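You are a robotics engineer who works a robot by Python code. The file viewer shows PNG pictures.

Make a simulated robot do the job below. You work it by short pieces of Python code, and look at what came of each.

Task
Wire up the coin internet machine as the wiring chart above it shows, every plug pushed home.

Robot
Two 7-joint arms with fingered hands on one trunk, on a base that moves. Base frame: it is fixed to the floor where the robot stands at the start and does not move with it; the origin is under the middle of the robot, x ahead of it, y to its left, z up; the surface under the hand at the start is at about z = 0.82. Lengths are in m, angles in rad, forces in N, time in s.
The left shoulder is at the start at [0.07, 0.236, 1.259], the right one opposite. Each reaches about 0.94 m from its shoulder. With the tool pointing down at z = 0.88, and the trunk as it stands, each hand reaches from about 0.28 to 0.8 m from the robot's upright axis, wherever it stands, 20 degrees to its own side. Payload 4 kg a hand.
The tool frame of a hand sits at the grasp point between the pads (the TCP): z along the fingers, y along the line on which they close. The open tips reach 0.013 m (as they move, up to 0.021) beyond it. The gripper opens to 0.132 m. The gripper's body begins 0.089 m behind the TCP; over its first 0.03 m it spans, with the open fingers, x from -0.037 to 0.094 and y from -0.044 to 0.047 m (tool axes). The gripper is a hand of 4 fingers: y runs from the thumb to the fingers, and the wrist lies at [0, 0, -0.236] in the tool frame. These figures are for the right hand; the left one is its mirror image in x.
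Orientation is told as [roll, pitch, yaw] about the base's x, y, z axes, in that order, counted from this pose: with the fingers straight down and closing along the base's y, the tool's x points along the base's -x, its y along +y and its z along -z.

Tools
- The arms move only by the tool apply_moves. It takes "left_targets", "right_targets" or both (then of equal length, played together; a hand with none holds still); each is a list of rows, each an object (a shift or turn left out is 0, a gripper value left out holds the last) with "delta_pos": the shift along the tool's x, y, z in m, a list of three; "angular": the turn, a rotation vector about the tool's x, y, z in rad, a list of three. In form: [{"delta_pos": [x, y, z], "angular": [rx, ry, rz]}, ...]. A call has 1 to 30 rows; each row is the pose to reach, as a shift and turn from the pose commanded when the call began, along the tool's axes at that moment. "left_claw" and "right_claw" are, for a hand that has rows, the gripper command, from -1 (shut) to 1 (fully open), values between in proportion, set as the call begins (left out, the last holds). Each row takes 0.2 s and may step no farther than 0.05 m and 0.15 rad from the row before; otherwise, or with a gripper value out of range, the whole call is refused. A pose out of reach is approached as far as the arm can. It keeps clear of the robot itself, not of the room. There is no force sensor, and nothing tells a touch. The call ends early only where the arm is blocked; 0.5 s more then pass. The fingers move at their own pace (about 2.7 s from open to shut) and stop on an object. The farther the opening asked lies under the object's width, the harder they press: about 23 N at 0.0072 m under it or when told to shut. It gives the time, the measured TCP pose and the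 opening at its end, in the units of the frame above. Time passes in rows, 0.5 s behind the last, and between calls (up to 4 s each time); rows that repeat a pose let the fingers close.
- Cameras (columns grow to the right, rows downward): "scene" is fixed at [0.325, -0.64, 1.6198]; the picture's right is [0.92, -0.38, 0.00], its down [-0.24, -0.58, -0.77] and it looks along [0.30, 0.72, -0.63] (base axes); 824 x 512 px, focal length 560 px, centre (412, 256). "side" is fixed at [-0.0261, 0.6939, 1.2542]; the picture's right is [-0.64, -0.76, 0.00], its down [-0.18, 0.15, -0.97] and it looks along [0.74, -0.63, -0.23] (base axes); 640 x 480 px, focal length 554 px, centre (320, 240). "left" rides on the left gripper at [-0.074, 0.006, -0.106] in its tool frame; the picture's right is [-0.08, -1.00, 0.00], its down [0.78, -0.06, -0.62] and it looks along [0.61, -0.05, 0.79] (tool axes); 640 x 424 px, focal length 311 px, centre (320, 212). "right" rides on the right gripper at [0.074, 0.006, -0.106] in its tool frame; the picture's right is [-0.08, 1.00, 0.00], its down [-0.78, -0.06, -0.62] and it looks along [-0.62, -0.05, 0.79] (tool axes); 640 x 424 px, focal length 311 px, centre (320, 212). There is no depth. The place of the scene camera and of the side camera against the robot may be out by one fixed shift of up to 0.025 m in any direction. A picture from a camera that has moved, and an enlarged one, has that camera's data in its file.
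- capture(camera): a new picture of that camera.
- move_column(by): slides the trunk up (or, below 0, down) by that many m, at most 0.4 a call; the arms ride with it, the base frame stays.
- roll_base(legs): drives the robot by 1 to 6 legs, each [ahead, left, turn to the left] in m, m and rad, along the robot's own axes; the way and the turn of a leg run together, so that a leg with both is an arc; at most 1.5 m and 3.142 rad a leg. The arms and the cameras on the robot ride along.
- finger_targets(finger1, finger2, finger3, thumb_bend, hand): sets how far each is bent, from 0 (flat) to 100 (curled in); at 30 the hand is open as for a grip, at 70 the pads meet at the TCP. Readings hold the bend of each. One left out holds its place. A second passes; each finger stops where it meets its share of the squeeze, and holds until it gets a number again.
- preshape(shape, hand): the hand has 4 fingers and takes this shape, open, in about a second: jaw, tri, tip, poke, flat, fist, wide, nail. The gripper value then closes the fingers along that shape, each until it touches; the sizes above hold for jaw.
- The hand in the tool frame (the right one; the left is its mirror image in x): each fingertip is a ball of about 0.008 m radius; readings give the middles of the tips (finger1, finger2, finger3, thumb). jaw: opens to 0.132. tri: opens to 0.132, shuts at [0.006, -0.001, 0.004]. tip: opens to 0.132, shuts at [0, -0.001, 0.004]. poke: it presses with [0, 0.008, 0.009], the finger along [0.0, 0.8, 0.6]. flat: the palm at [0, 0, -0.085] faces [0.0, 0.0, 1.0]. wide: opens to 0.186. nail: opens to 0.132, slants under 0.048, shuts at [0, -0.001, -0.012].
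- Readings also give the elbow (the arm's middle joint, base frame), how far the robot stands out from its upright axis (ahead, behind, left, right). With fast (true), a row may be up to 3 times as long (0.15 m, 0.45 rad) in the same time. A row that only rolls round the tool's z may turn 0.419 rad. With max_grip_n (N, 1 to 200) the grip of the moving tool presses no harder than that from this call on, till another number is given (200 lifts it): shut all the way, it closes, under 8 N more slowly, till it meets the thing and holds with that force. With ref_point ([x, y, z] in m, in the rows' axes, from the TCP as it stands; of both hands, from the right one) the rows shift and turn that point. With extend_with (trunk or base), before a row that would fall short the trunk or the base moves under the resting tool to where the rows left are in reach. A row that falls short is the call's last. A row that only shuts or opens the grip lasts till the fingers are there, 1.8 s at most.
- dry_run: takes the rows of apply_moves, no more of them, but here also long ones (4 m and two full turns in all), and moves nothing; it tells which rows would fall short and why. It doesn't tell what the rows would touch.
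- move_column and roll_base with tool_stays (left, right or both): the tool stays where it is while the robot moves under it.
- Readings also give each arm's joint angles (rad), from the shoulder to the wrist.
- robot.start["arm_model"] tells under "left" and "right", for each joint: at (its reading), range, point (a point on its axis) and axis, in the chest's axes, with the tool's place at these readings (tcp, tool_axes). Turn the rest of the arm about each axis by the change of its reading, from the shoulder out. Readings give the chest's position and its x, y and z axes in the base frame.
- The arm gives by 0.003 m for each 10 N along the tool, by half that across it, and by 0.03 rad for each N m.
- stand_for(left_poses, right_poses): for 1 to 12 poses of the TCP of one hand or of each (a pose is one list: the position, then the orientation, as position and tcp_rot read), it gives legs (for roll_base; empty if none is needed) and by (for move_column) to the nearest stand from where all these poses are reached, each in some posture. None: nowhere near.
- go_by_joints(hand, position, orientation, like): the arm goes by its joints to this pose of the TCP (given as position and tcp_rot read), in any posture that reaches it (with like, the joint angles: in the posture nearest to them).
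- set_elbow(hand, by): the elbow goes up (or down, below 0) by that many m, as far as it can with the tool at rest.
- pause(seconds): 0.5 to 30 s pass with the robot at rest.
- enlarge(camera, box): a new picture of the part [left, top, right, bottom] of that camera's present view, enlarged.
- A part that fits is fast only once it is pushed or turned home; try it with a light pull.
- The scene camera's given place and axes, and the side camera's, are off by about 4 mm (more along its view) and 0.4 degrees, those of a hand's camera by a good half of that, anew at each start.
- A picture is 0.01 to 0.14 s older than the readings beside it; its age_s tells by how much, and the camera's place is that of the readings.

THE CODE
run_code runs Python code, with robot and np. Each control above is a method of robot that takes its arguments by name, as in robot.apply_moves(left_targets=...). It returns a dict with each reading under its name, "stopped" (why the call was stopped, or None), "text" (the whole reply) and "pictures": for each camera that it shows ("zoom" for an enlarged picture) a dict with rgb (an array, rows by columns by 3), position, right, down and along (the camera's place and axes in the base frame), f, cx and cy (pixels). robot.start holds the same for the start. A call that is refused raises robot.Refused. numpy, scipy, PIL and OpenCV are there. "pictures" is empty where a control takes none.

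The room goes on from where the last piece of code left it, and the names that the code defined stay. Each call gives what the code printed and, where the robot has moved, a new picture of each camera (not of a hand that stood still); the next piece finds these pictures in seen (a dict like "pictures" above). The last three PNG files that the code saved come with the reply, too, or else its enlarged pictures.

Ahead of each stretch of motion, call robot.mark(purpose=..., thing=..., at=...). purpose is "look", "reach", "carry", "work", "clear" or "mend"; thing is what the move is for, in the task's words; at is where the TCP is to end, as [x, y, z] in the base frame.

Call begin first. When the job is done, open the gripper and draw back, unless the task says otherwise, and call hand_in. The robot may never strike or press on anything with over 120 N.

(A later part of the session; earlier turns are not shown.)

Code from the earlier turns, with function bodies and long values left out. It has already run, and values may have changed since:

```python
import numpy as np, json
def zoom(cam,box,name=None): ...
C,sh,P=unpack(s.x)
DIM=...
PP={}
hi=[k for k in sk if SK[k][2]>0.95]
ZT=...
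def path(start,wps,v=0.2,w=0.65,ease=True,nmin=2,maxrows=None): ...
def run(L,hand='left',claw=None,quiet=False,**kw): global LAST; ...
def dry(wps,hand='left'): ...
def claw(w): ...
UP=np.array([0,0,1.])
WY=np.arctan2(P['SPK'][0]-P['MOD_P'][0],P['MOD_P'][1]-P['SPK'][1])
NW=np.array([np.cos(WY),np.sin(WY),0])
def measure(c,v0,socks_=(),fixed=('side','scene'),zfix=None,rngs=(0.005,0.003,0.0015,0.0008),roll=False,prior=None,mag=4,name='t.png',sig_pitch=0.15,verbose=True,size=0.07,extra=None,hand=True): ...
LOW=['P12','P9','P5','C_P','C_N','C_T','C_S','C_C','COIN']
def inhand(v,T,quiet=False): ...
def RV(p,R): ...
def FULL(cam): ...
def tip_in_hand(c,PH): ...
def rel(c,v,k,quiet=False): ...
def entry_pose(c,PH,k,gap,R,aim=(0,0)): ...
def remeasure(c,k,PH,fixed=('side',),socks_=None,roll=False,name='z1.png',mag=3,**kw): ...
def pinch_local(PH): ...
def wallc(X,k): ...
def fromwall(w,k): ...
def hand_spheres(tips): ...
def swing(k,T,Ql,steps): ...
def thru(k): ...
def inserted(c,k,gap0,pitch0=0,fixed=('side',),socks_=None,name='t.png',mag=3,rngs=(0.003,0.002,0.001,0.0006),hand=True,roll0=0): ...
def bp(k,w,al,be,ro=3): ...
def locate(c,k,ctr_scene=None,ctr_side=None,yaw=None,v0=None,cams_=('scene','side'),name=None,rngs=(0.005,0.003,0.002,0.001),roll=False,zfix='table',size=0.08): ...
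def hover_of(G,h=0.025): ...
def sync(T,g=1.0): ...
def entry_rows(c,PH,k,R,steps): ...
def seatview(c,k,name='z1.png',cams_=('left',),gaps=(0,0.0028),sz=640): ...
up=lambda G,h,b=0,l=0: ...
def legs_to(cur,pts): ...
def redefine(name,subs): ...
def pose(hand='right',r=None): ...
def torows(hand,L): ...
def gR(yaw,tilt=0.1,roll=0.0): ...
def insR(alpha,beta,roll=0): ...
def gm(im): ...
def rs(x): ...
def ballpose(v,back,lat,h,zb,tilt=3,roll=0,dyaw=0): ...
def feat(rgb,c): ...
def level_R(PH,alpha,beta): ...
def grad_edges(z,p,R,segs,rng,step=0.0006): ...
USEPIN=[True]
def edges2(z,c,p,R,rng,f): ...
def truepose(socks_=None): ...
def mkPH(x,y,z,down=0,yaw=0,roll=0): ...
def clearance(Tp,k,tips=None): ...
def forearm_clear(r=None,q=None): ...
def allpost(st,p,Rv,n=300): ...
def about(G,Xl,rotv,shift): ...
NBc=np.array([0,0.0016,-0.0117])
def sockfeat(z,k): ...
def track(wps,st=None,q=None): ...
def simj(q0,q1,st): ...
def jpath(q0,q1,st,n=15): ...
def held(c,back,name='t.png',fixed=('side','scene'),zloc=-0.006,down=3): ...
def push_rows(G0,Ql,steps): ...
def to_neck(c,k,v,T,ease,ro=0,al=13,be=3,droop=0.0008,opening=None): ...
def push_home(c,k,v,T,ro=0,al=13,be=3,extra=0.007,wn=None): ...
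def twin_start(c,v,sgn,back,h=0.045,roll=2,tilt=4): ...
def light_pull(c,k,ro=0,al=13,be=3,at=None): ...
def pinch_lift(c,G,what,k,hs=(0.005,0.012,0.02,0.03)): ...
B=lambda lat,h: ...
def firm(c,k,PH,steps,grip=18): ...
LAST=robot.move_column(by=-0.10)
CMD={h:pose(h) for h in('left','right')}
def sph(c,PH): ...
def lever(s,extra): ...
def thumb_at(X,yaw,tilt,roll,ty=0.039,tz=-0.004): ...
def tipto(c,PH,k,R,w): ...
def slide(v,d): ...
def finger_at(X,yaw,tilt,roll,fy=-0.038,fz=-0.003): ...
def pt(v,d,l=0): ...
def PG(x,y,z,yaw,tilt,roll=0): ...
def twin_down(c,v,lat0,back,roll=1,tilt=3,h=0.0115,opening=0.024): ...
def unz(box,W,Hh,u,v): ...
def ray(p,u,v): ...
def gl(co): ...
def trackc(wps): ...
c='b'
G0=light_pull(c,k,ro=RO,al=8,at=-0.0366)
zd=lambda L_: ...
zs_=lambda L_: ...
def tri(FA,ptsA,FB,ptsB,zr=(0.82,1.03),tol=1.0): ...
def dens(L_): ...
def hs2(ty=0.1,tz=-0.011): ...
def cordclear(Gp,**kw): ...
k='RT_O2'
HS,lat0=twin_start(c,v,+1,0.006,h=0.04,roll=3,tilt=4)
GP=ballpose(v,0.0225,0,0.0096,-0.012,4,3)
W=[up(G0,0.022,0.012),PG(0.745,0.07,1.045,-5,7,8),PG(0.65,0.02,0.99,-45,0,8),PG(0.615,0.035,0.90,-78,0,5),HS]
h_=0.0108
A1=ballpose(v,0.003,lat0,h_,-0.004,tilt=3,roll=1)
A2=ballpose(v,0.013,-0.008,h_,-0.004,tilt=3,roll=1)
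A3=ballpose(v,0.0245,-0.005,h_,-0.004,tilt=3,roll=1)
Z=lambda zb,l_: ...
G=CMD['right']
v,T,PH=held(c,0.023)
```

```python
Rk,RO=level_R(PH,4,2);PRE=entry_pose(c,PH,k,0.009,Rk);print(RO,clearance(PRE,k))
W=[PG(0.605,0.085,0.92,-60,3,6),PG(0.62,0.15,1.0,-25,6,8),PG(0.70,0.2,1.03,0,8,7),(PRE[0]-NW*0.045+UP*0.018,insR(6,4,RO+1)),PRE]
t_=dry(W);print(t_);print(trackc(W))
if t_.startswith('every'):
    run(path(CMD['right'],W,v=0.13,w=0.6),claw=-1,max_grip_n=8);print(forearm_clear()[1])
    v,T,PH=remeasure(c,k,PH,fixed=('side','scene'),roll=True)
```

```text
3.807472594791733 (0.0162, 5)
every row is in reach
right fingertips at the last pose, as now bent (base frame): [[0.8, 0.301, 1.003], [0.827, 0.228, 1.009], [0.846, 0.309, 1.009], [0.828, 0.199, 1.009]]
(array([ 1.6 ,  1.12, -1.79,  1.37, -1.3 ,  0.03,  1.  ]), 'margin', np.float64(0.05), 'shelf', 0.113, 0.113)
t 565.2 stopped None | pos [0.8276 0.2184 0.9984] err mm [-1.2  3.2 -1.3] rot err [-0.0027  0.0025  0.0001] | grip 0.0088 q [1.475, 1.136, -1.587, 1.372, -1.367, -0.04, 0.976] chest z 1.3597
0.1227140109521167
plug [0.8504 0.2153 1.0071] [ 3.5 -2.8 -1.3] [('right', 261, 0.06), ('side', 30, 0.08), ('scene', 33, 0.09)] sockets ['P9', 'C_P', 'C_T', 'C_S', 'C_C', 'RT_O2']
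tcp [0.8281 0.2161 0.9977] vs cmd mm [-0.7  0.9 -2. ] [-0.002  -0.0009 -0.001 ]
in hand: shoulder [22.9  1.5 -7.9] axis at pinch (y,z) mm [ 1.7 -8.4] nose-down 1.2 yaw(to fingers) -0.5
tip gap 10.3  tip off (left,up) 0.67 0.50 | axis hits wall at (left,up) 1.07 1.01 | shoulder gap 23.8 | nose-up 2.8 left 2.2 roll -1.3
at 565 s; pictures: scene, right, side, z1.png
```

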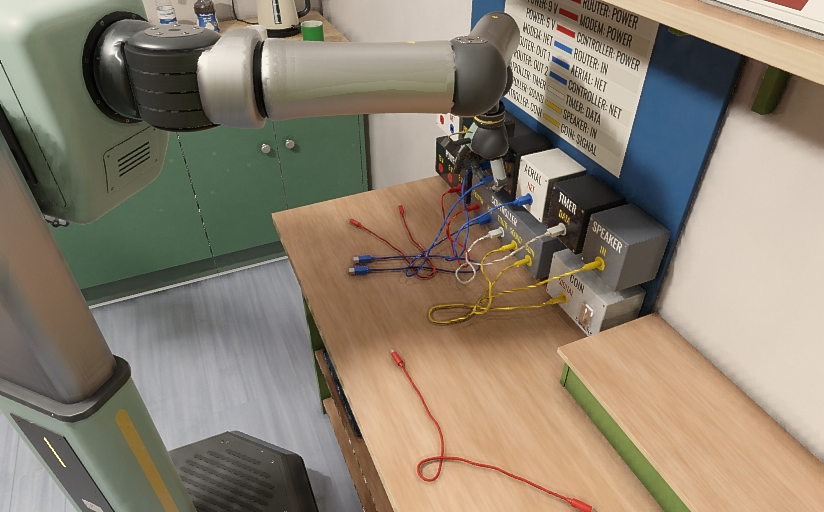

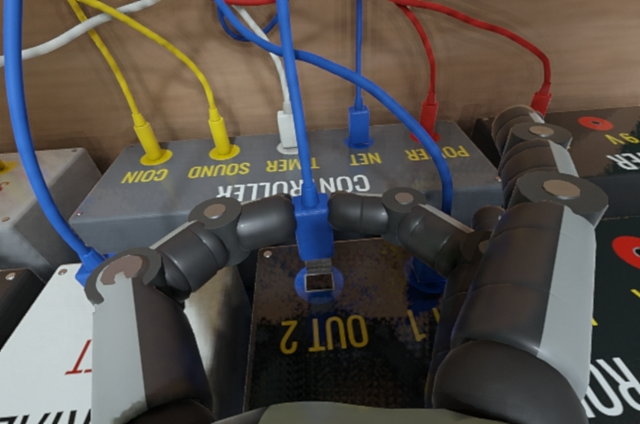

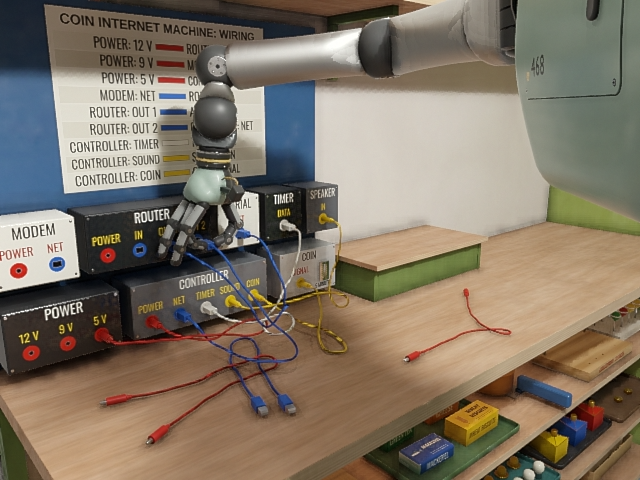

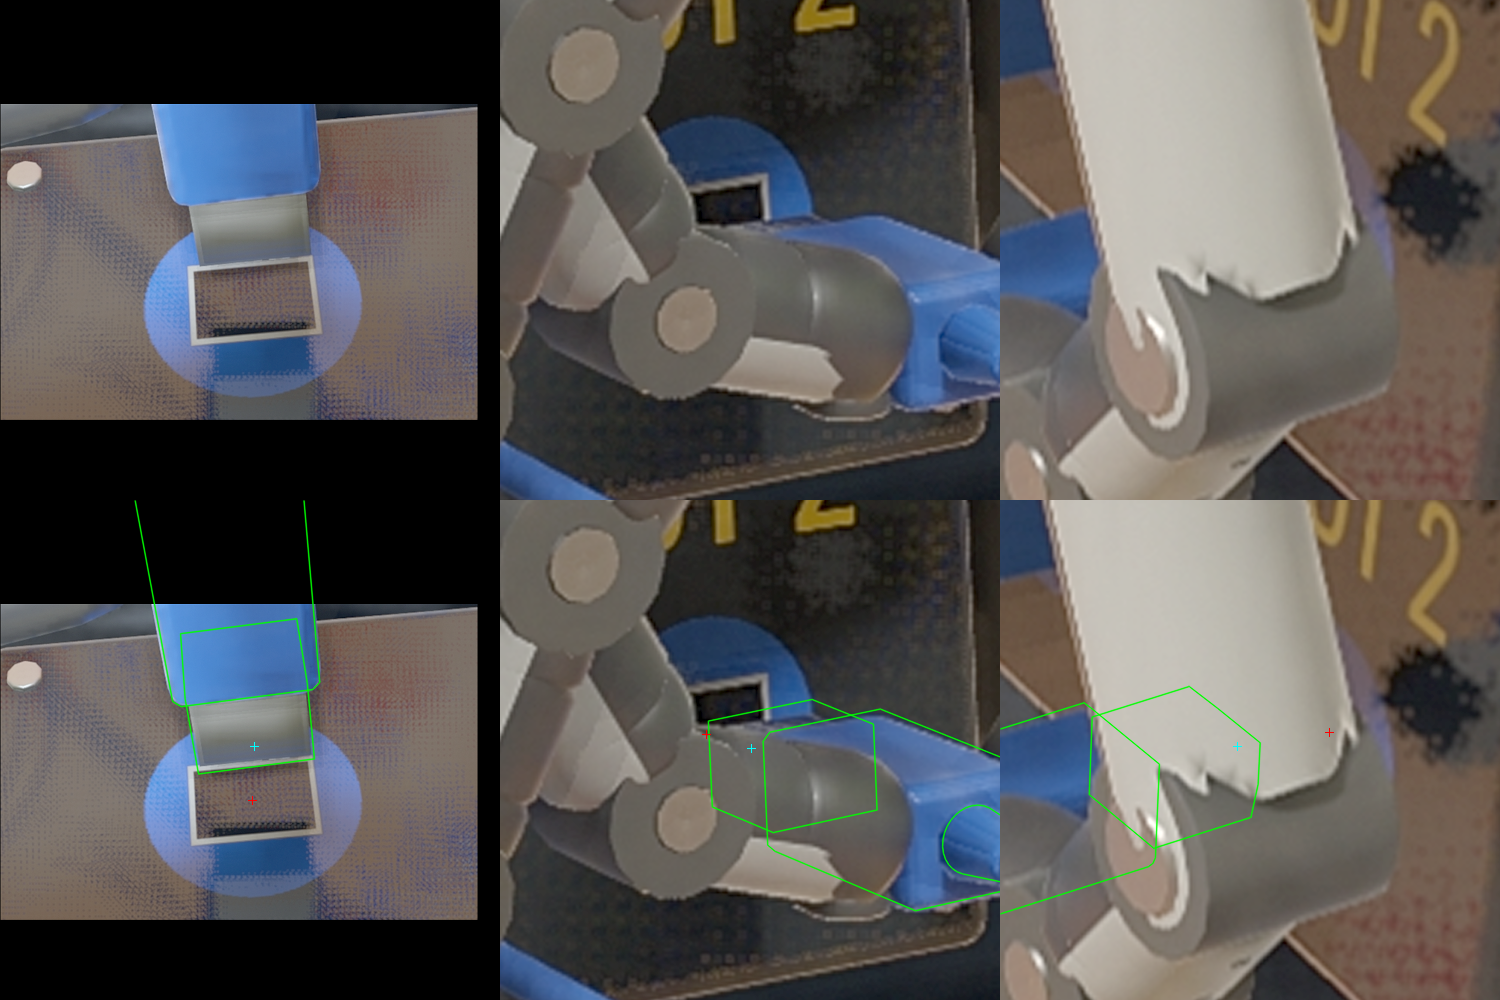

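```python
sync(T,0.8);RO=4.8
L=[tipto(c,PH,k,insR(a_,b_,RO),w_) for a_,b_,w_ in((3.5,1.8,[-0.0075,0.0002,0.0003]),(3,1.5,[-0.0045,0,0.0003]),(3,1.5,[-0.002,0,0.0003]))]
print([clearance(l,k) for l in L]);run(L)
v,T,PH=remeasure(c,k,PH,fixed=('side','scene'),roll=True,rngs=(0.0012,0.0008,0.0005))
```

```text
[(0.0129, 5), (0.0094, 5), (0.0069, 5)]
t 566.4 stopped None | pos [0.8358 0.2165 0.997 ] err mm [-0.4  0.4 -1.2] rot err [0.005  0.0034 0.001 ] | grip 0.0088 q [1.489, 1.126, -1.614, 1.312, -1.344, 0.01, 0.939] chest z 1.3635
plug [0.8588 0.2144 1.0064] [ 2.  -1.2 -1.1] [('right', 251, 0.14), ('side', 30, 0.14), ('scene', 33, 0.16)] sockets ['P9', 'C_P', 'C_N', 'C_T', 'C_S', 'C_C', 'RT_O2']
tcp [0.8362 0.2162 0.9977] vs cmd mm [-0.   0.1 -0.6] [0.0044 0.0037 0.0011]
in hand: shoulder [22.9  2.1 -7.8] axis at pinch (y,z) mm [ 1.8 -8.4] nose-down 1.5 yaw(to fingers) 0.7
tip gap 1.9  tip off (left,up) -0.73 -0.59 | axis hits wall at (left,up) -0.70 -0.55 | shoulder gap 15.4 | nose-up 1.2 left 0.7 roll -1.1
at 566 s; pictures: scene, right, side, z1.png
```

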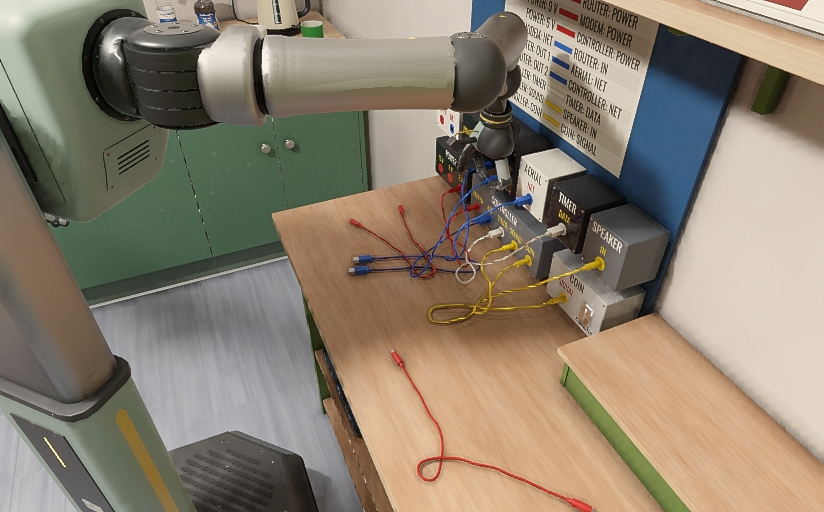

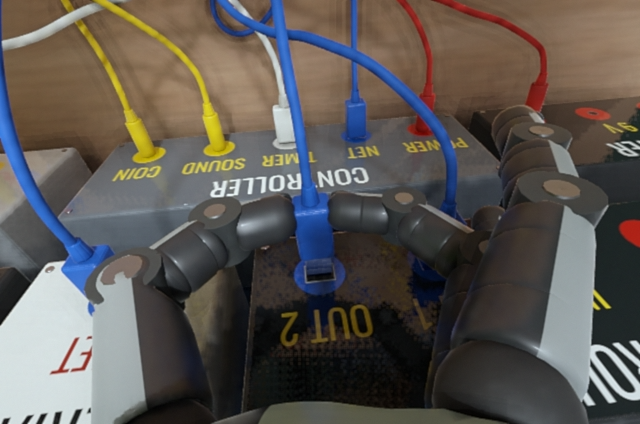

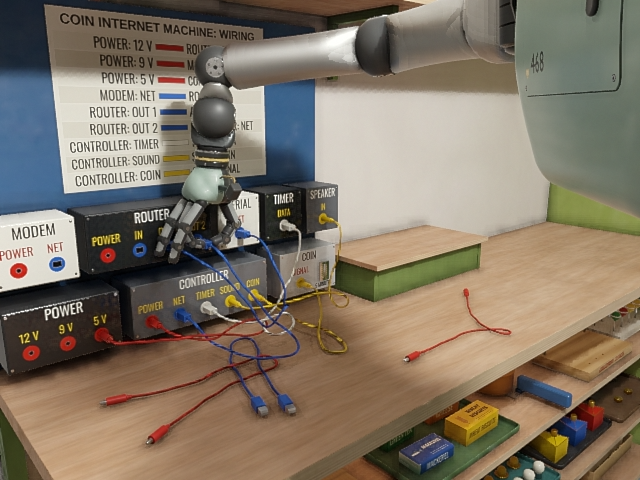

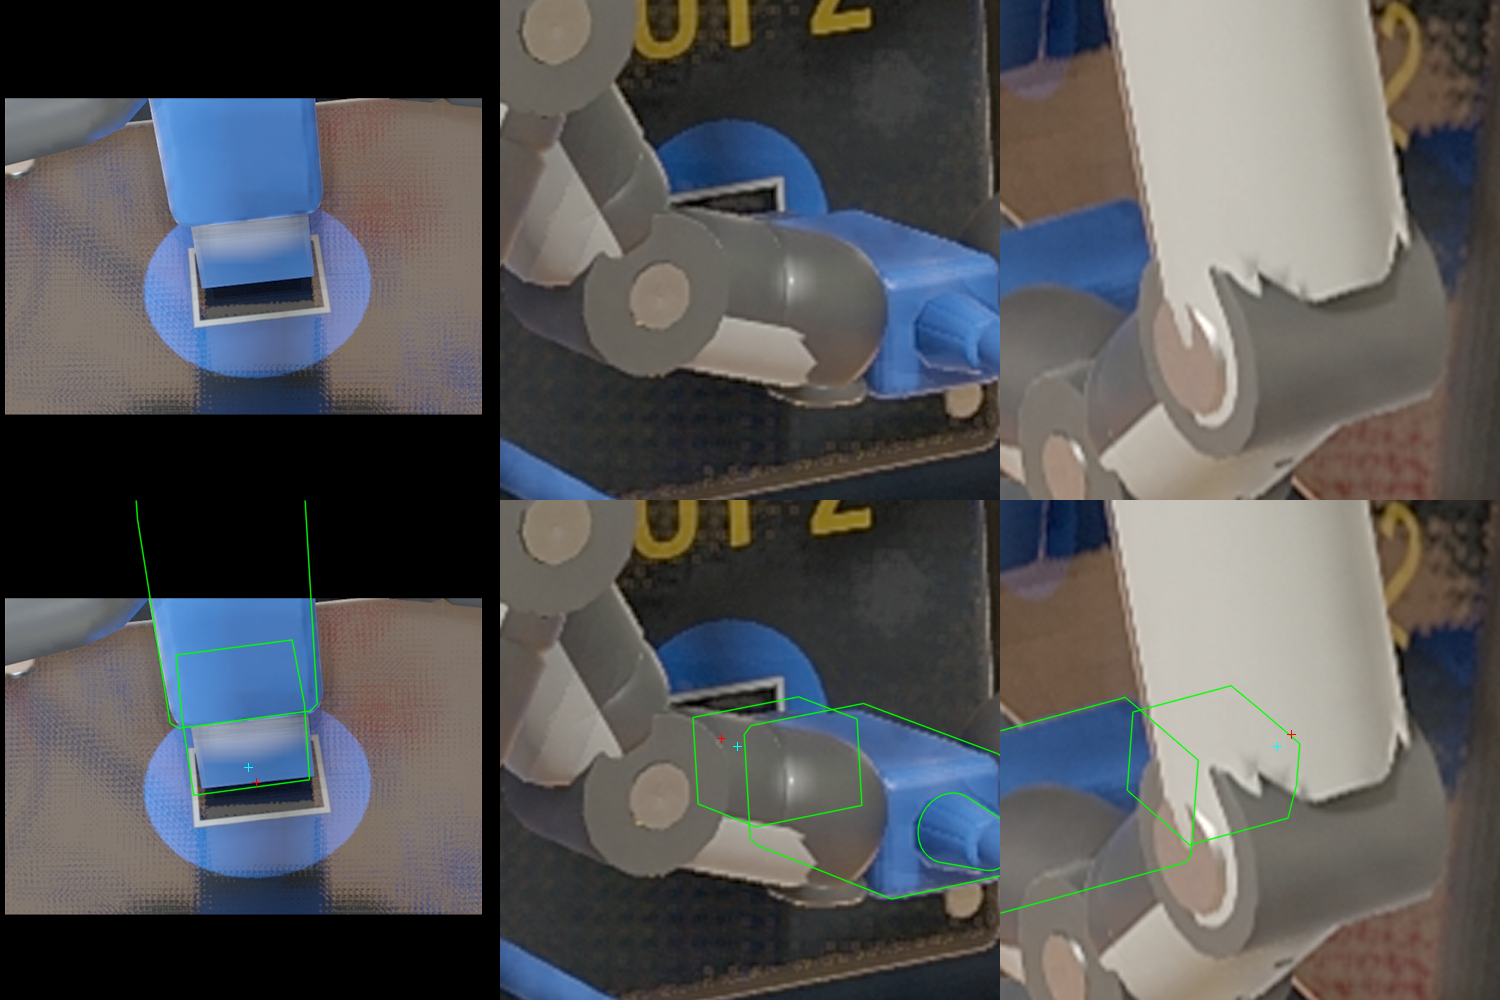

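```python
PH=mkPH(22.9,1.6,-7.8,1.5,-0.4,-5.2);print(np.round(wallc(T[0]+T[1]@tip_in_hand(c,PH),k)*1e3,1),np.degrees(RV(T[0],T[1]@PH[1])[3:]));sync(T,0.8)
L=[tipto(c,PH,k,insR(a_,b_,RO),w_) for a_,b_,w_ in((3,1.5,[-0.0008,0,0.0004]),(3,1.5,[0.0008,0,0.0004]),(3,1.8,[0.0022,0.0003,0.0007]),(3.2,2.2,[0.0036,0.0008,0.0011]))]
print([clearance(l,k) for l in L])
robot.mark(purpose='work',thing='feed the blue plug into ROUTER OUT 2 socket',at=L[-1][0].tolist());run(L)
USEPIN[0]=False
v,T,vs=inserted(c,k,0.011,pitch0=1,fixed=('side','scene'),rngs=(0.002,0.001,0.0006));PH2=inhand(v,T)
```

```text
[-1.9  0.  -0.5] [ 3.1143 -1.3313 -0.1569]
[(0.0058, 5), (0.0042, 5), (0.0031, 5), (0.0022, 5)]
t 567.4 stopped None | pos [0.84   0.2162 0.9991] err mm [-1.8 -0.5  0.1] rot err [ 0.001   0.0017 -0.0011] | grip 0.0088 q [1.557, 1.114, -1.724, 1.3, -1.309, 0.045, 0.937] chest z 1.3652
plug [0.8632 0.2146 1.0079] [ 3.5 -0.2 -1. ] [('right', 169, 0.22), ('side', 31, 0.13), ('scene', 32, 0.13)] sockets ['P9', 'C_P', 'C_T', 'C_S', 'C_C']
tcp [0.8409 0.2158 0.9994] vs cmd mm [-0.9 -0.9  0.3] [-0.0005 -0.0014 -0.0012]
tip gap -2.5  tip off (left,up) -0.33 0.67 | axis hits wall at (left,up) -0.42 0.67 | shoulder gap 11.0 | nose-up 0.2 left 2.2 roll -1.0
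in hand: shoulder [22.7  1.8 -7.4] axis at pinch (y,z) mm [ 1.8 -8.6] nose-down 3.1 yaw(to fingers) -0.1
at 568 s; pictures: scene, right, side, t.png
```

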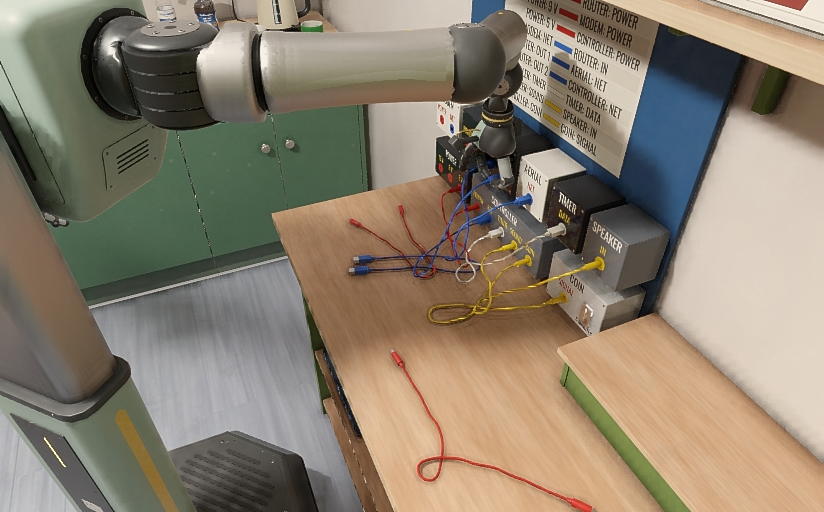

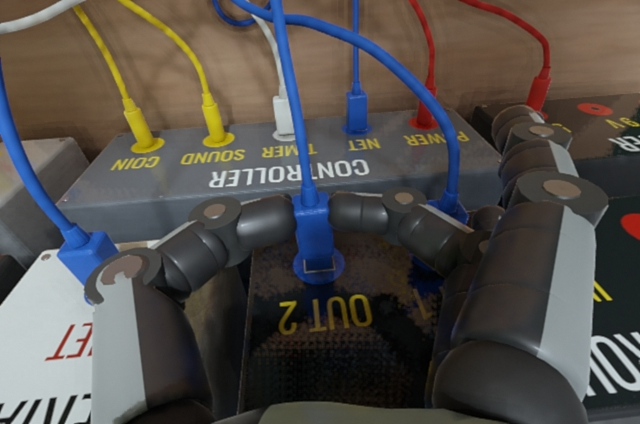

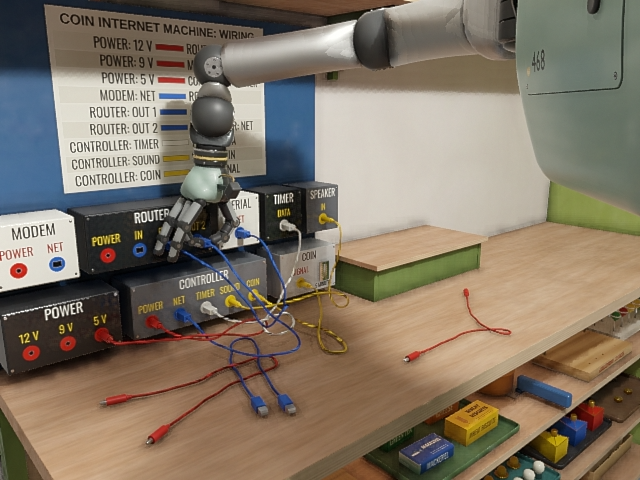

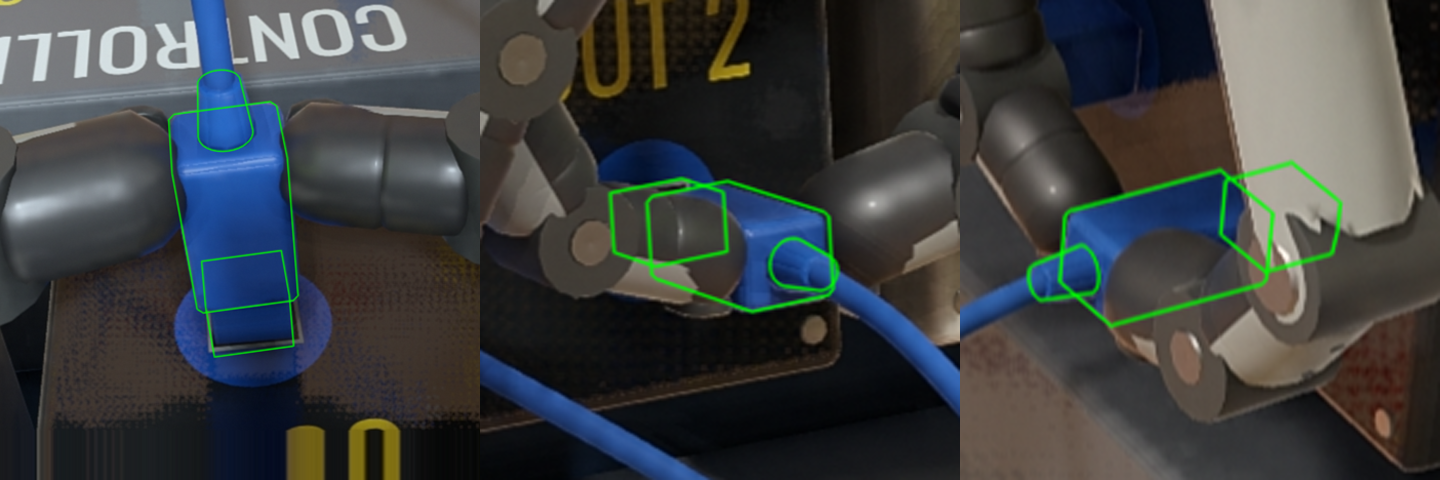

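```python
PH=PH2
firm(c,k,PH,[(0.0003,0.0005,0,0.3,0,0.5),(0.001,0.001,-0.0001,0.8,0,1.0),(0.0022,0.0015,-0.0002,1.4,0,1.7),(0.0035,0.002,-0.0003,2,0,2.4),(0.005,0.0023,-0.0003,2.5,0,3),(0.0063,0.0025,-0.0003,3,0,3.5)],grip=18)
v,T,vs=inserted(c,k,0.0072,pitch0=0,fixed=('side','scene'),rngs=(0.003,0.002,0.001,0.0006));PH2=inhand(v,T);print(LAST['right_fingertips'])
```

```text
clear [2.6, 2.7, 2.5, 2.3, 1.7, 1.1]
t 569.0 stopped None | pos [0.8454 0.218  0.9995] err mm [-2.9 -1.4  0.7] rot err [-0.008  -0.0009 -0.0043] | grip 0.0079 q [1.557, 1.129, -1.728, 1.34, -1.278, -0.005, 0.897] chest z 1.3643
plug [0.8667 0.2149 1.0076] [ 4.4 -1.  -2.2] [('right', 144, 0.12), ('side', 27, 0.08), ('scene', 34, 0.12)] sockets ['P9', 'C_P', 'C_N', 'C_T', 'C_S', 'C_C']
tcp [0.8449 0.2158 0.9989] vs cmd mm [-3.4 -3.5  0.2] [-0.0048 -0.0009 -0.0084]
tip gap -6.0  tip off (left,up) 0.11 0.59 | axis hits wall at (left,up) -0.21 0.48 | shoulder gap 7.5 | nose-up 1.0 left 3.1 roll -2.2
in hand: shoulder [22.4  2.8 -6.5] axis at pinch (y,z) mm [ 1.9 -8.5] nose-down 5.0 yaw(to fingers) 2.3
[[0.0227, 0.0778, 0.0032], [0.001, 0.0112, -0.0111], [-0.0223, 0.0779, 0.0036], [0.0, -0.0166, -0.0116]]
at 569 s; pictures: scene, right, side, t.png
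```

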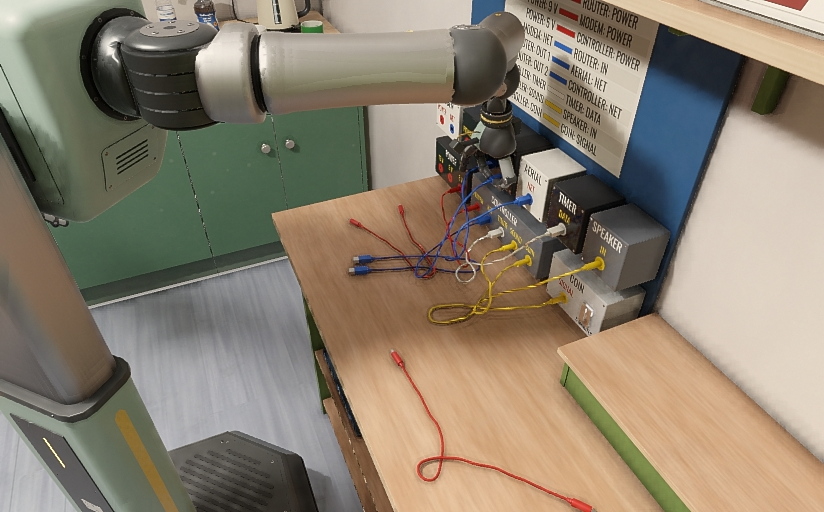

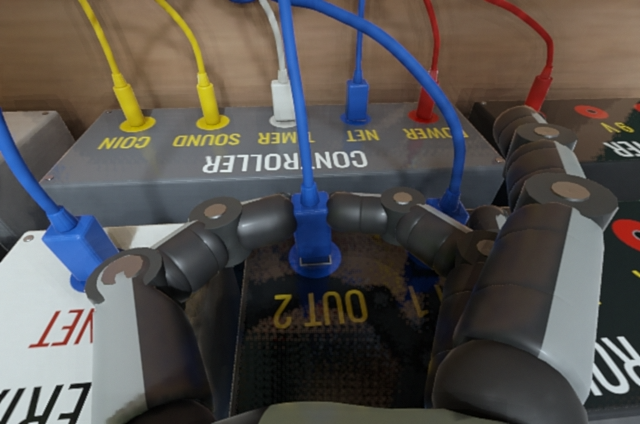

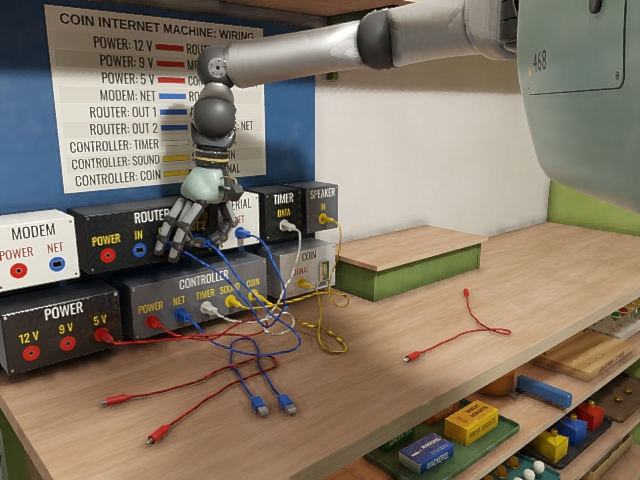

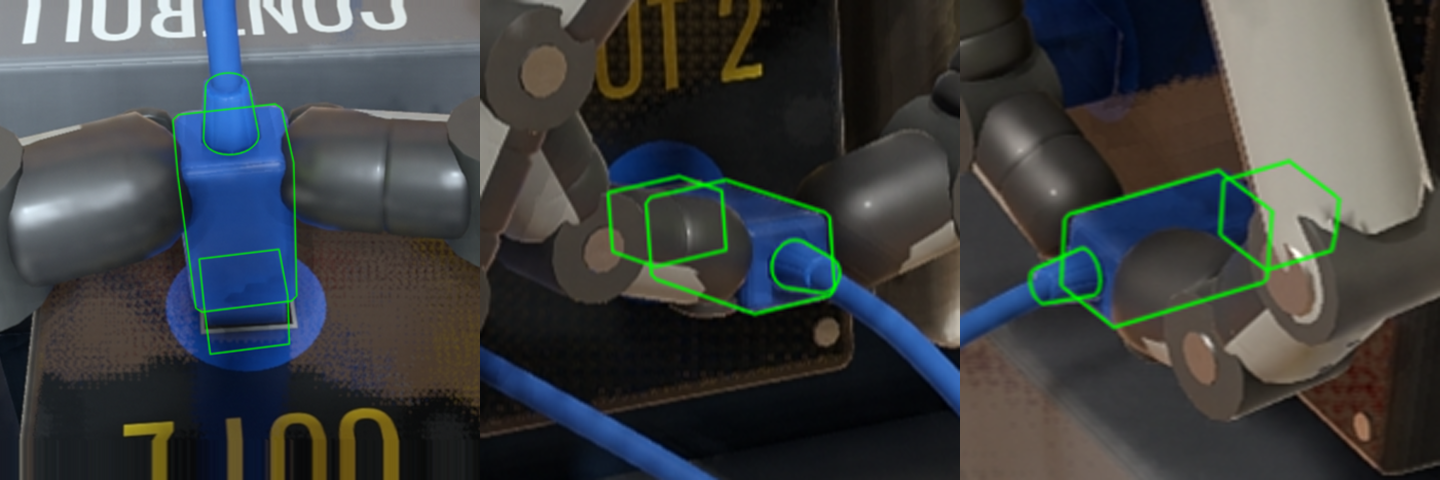

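```python
RO=5;v[3]=WY+np.radians(1.0);v,T=to_neck(c,k,v,T,0.003,ro=RO,al=8,opening=0.021)
```

```text
t 572.2 stopped None | pos [0.8326 0.2185 0.9956] err mm [0.2 2.3 0.8] rot err [-0.0032  0.0009 -0.003 ] | grip 0.0212 q [1.538, 1.176, -1.71, 1.457, -1.253, -0.066, 1.011] chest z 1.3641
plug [0.8674 0.2156 1.0076] [ 0.4 -2.  -0.4] [('right', 117, 0.04), ('side', 24, 0.08), ('scene', 20, 0.25)] sockets ['P9', 'P5', 'C_P', 'C_T', 'C_S', 'C_C']
tcp [0.8324 0.2168 0.9951] vs cmd mm [0.1 0.6 0.4] [-0.0039 -0.0005 -0.0029]
tip gap -6.7  tip off (left,up) -0.19 0.89 | axis hits wall at (left,up) -0.09 0.65 | shoulder gap 6.7 | nose-up 2.0 left -0.9 roll -0.4
in hand: shoulder [36.3  2.7 -7.8] axis at pinch (y,z) mm [  0.5 -11.4] nose-down 5.7 yaw(to fingers) 3.5
ball line [-43.2  -0.6  -0.7] neck [-41.9   0.5  -0.8]
at 572 s; pictures: scene, right, side, t.png
```

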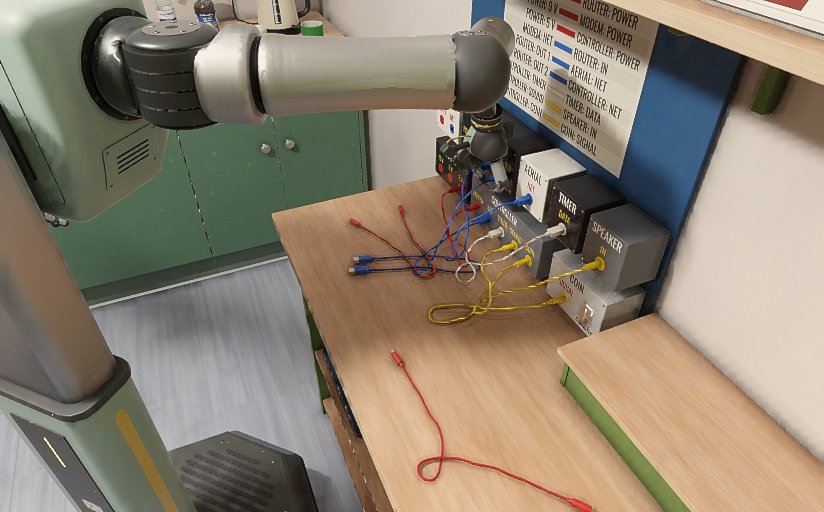

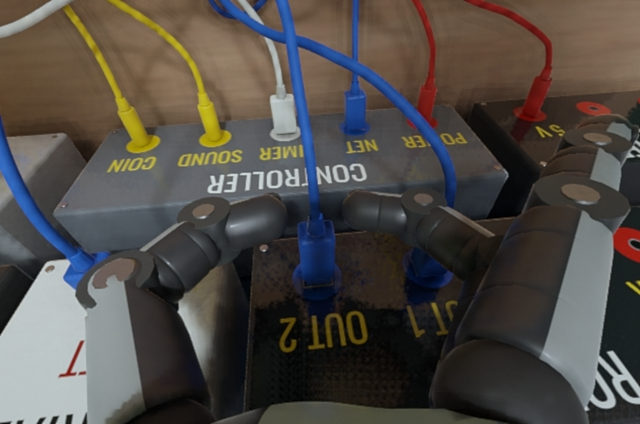

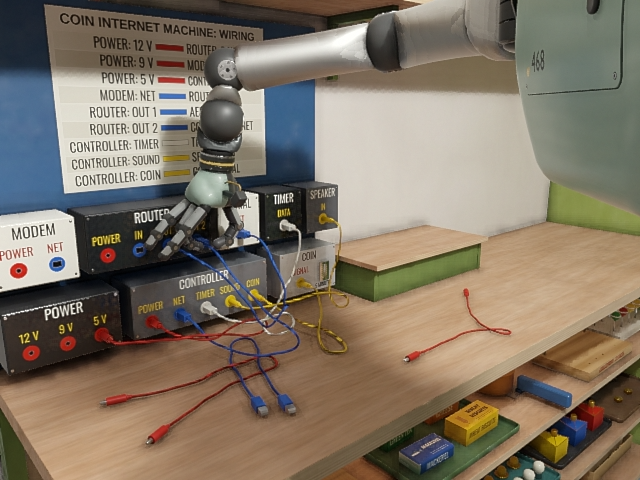

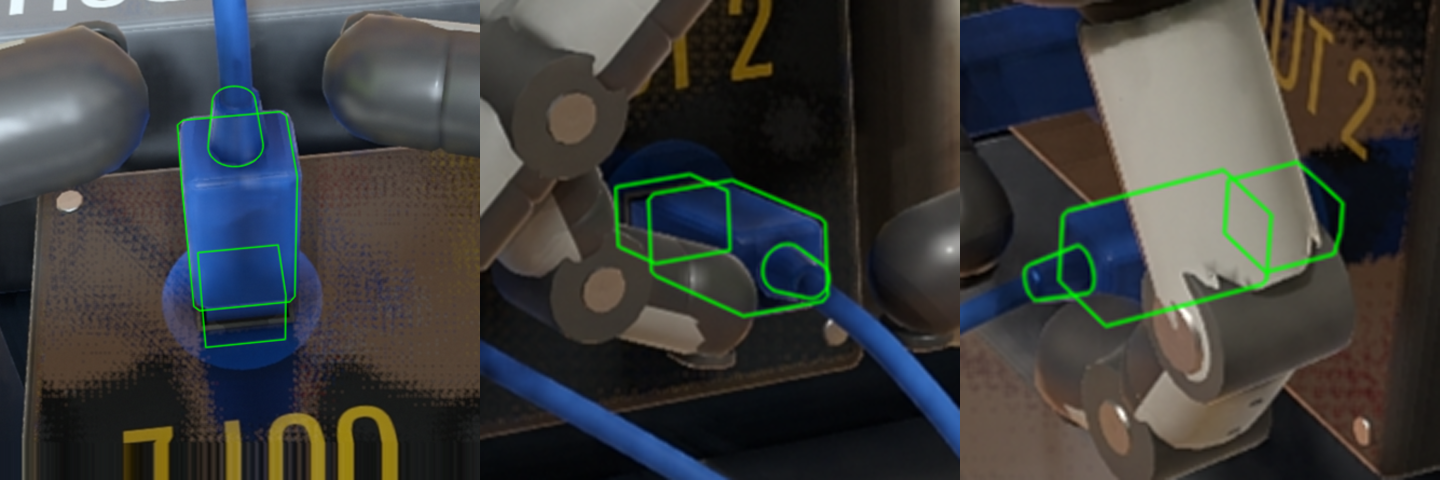

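```python
T=push_home(c,k,v,T,ro=RO,al=8,extra=0.0078);print(forearm_clear()[1])
```

```text
t 575.0 stopped None | pos [0.8398 0.2184 0.9947] err mm [-8.4  0.6 -0.6] rot err [-0.0002  0.0011 -0.0006] | grip 0.0011 q [1.531, 1.155, -1.71, 1.396, -1.244, -0.047, 0.972] chest z 1.3644
right RT_O2 (array([-0. , -0. , -0.2]), 37, 0.1)
ball line [-35.2  -0.4  -1.1] [[0.024, 0.0846, 0.0025], [-0.0002, 0.0054, -0.0117], [-0.0233, 0.0876, 0.0], [-0.0007, -0.0107, -0.0135]]
0.11869277246613001
at 575 s; pictures: scene, right, side, a.png
```

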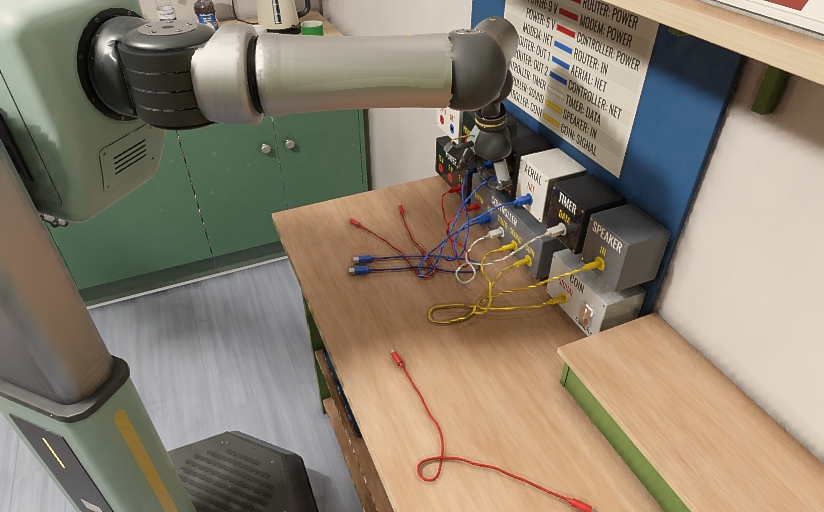

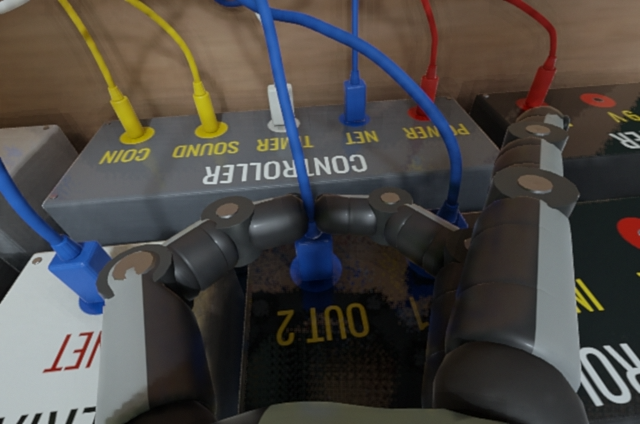

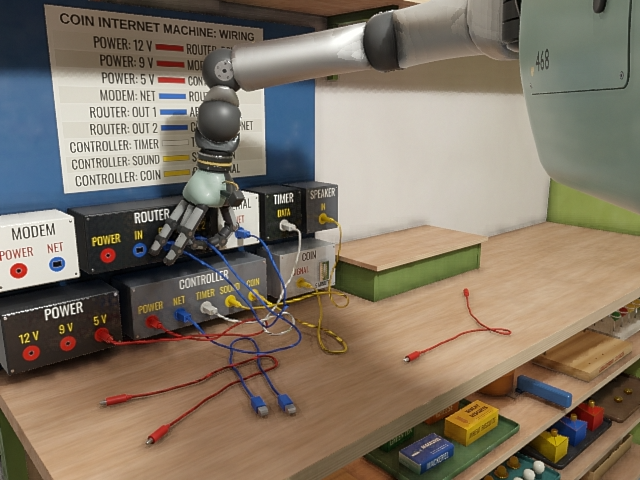

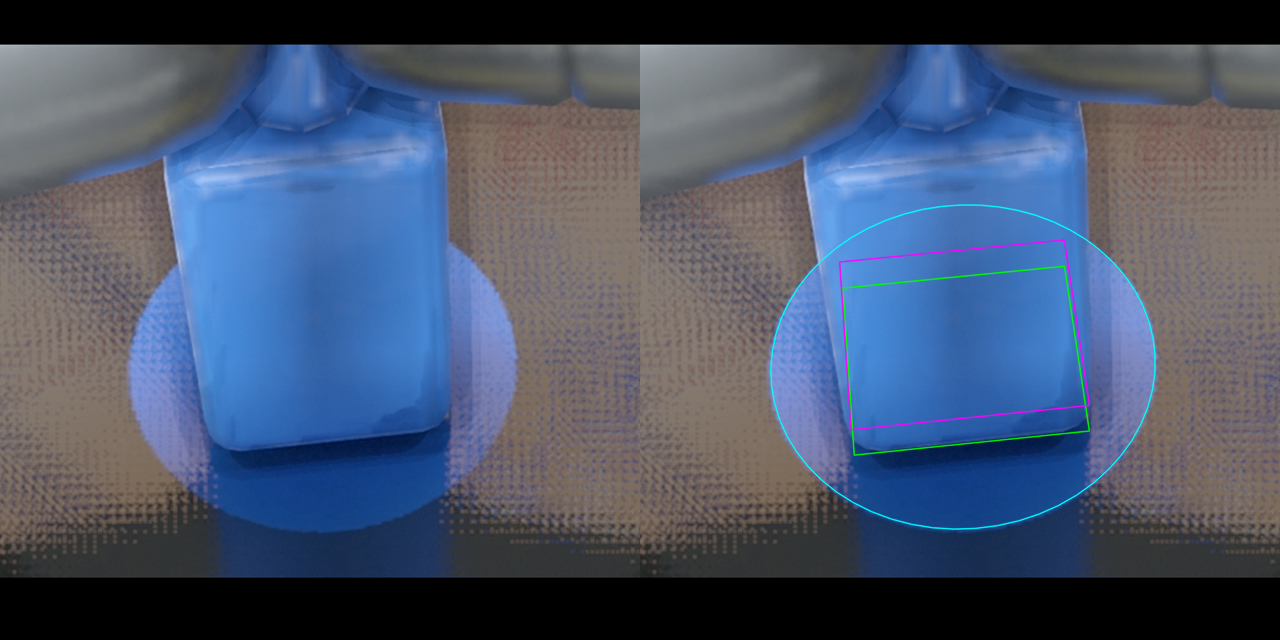

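```python
G0=light_pull(c,k,ro=RO,al=8,at=-0.0366)
seatview(c,k,'a.png');T=truepose();print(np.round(wallc(T[0]+T[1]@NBc,k)*1e3,1))
USEPIN[0]=True
ims=[locate('r','R2a',ctr_scene=(397,357),yaw=98),locate('r','R1a',ctr_side=(117,399),yaw=85),locate('r','R1b',v0=PP['R1b']),locate('b','B1a',ctr_side=(258,405),yaw=168,roll=True),locate('b','B1b',ctr_side=(286,404),yaw=168,roll=True)]
a=zoom('side',[90,310,320,460],'z2.png');a=zoom('scene',[335,195,495,295],'z1.png')
```

```text
right RT_O2 (array([ 0. , -0.1, -0.1]), 31, 0.08)
[-36.1  -0.1  -1.4]
R2a [ 0.5396 -0.      0.8258] [96.  -0.7 -0. ] [(59, 0.06), (59, 0.19)]
R1a [0.7281 0.4494 0.8255] [76.3  0.3 -0. ] [(36, 0.15), (87, 0.05)]
R1b [0.5943 0.438  0.826 ] [118.7  -2.    0. ] [(43, 0.16), (82, 0.11)]
B1a [0.5647 0.2857 0.826 ] [165.7   0.1   2.7] [(52, 0.07), (58, 0.06)]
B1b [0.5444 0.2521 0.8262] [165.   -0.2   2.5] [(56, 0.06), (57, 0.07)]
at 576 s; pictures: scene, side, a.png, z2.png, z1.png
```

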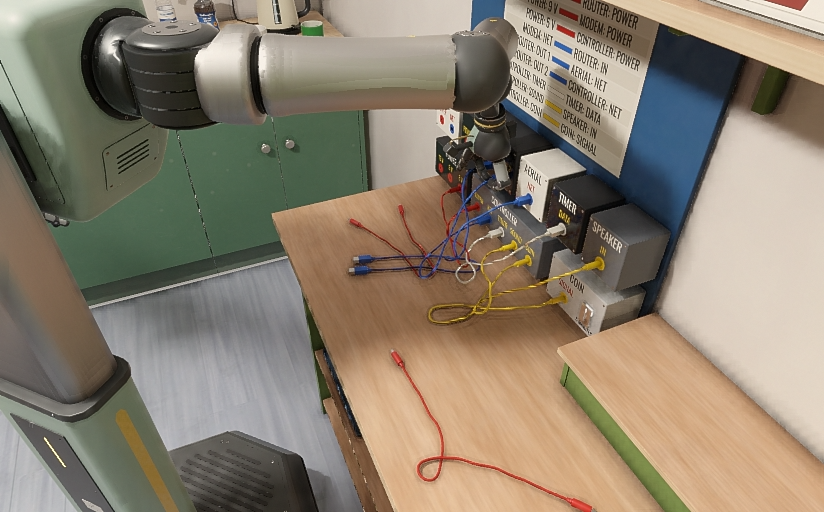

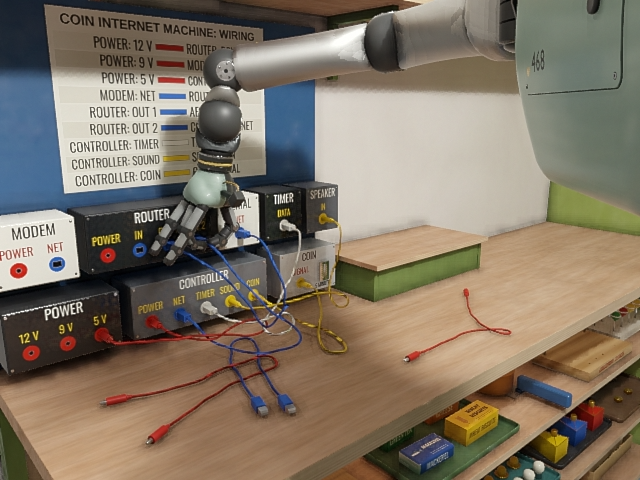

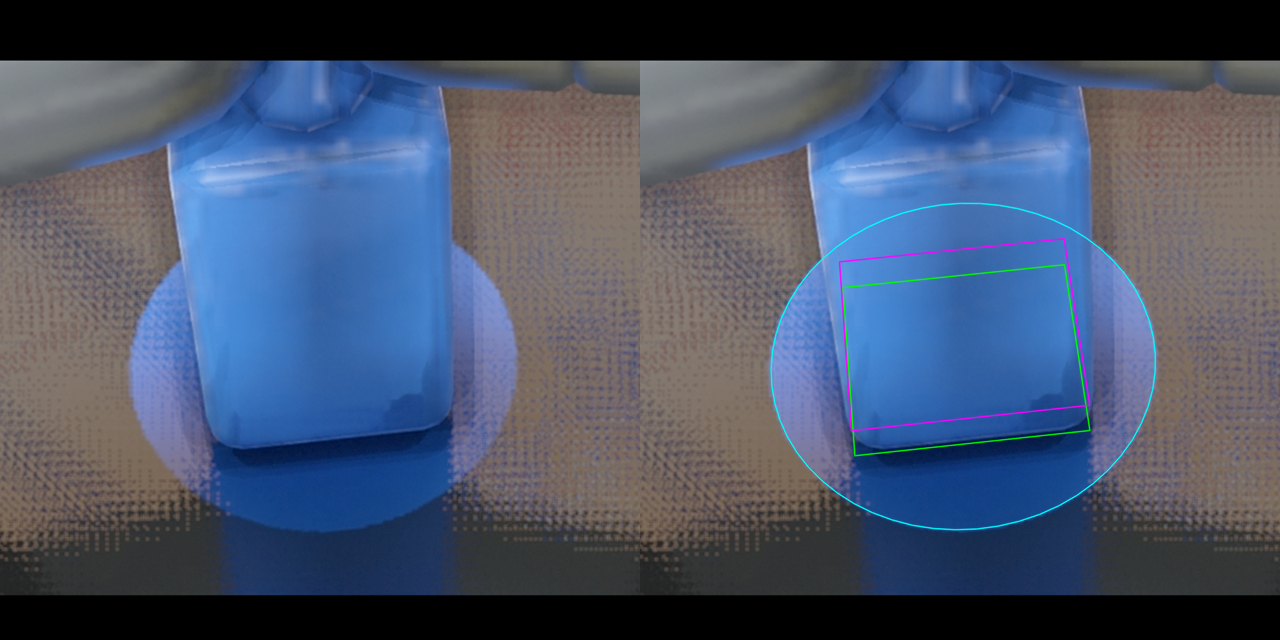

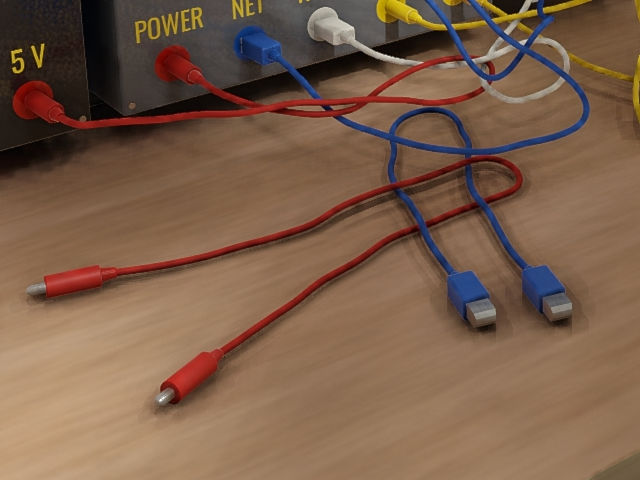

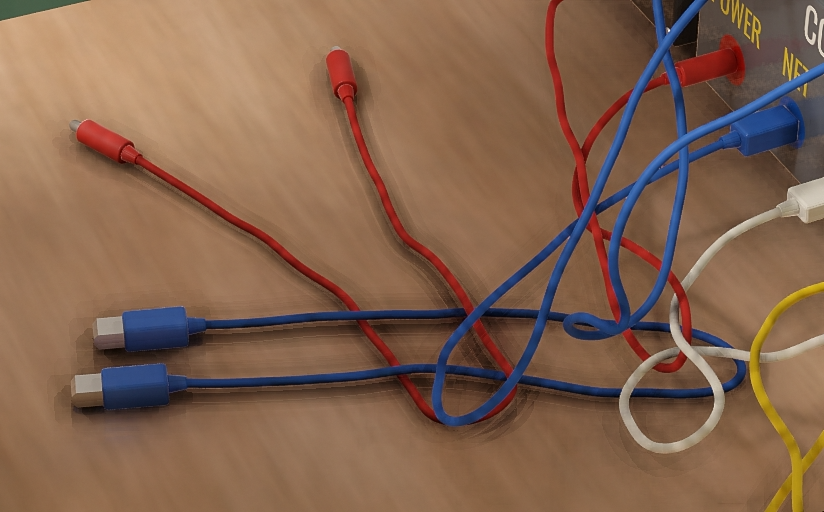

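```python
c='b';k='RT_IN';v=PP['B1a'].copy();v[4:]=0
HS,lat0=twin_start(c,v,+1,0.0225,h=0.042,roll=2,tilt=4)
GP=ballpose(v,0.0225,0,0.0096,-0.012,4,3)
W=[up(G0,0.022,0.012),PG(0.745,0.225,1.05,25,8,6),PG(0.64,0.26,1.0,90,5,4),PG(0.59,0.29,0.92,145,4,3),HS]
PULL=[PG(0.50,0.303,0.835,165,4,3),PG(0.39,0.335,0.84,160,4,3)]
print(dry(W+[GP]+PULL));print(trackc(W),trackc(W+[GP]+PULL))
Rk=insR(4,2,4);PRE=(P[k]-NW*0.045-UP*0.008,Rk)
print(dry(W+[GP]+PULL+[PG(0.45,0.36,0.95,120,8,5),PG(0.58,0.37,1.02,60,10,6),PG(0.72,0.34,1.03,15,8,6),PRE,(P[k]-NW*0.02-UP*0.012,insR(8,3,4))]))
```

```text
every row is in reach
right fingertips at the last pose, as now bent (base frame): [[0.382, 0.248, 0.842], [0.388, 0.329, 0.853], [0.338, 0.261, 0.847], [0.394, 0.345, 0.853]]
(array([ 1.48,  0.81, -2.1 ,  1.75, -1.  , -0.08, -1.18]), 'margin', np.float64(0.14), 'shelf', 0.091, 0.151) (array([ 1.3 ,  0.48, -2.01,  1.98, -1.1 , -0.35, -0.55]), 'margin', np.float64(0.14), 'shelf', 0.091, 0.219)
every row is in reach
right fingertips at the last pose, as now bent (base frame): [[0.822, 0.408, 0.997], [0.849, 0.33, 1.008], [0.867, 0.413, 1.006], [0.85, 0.313, 1.008]]
at 576 s; pictures: scene, side
```

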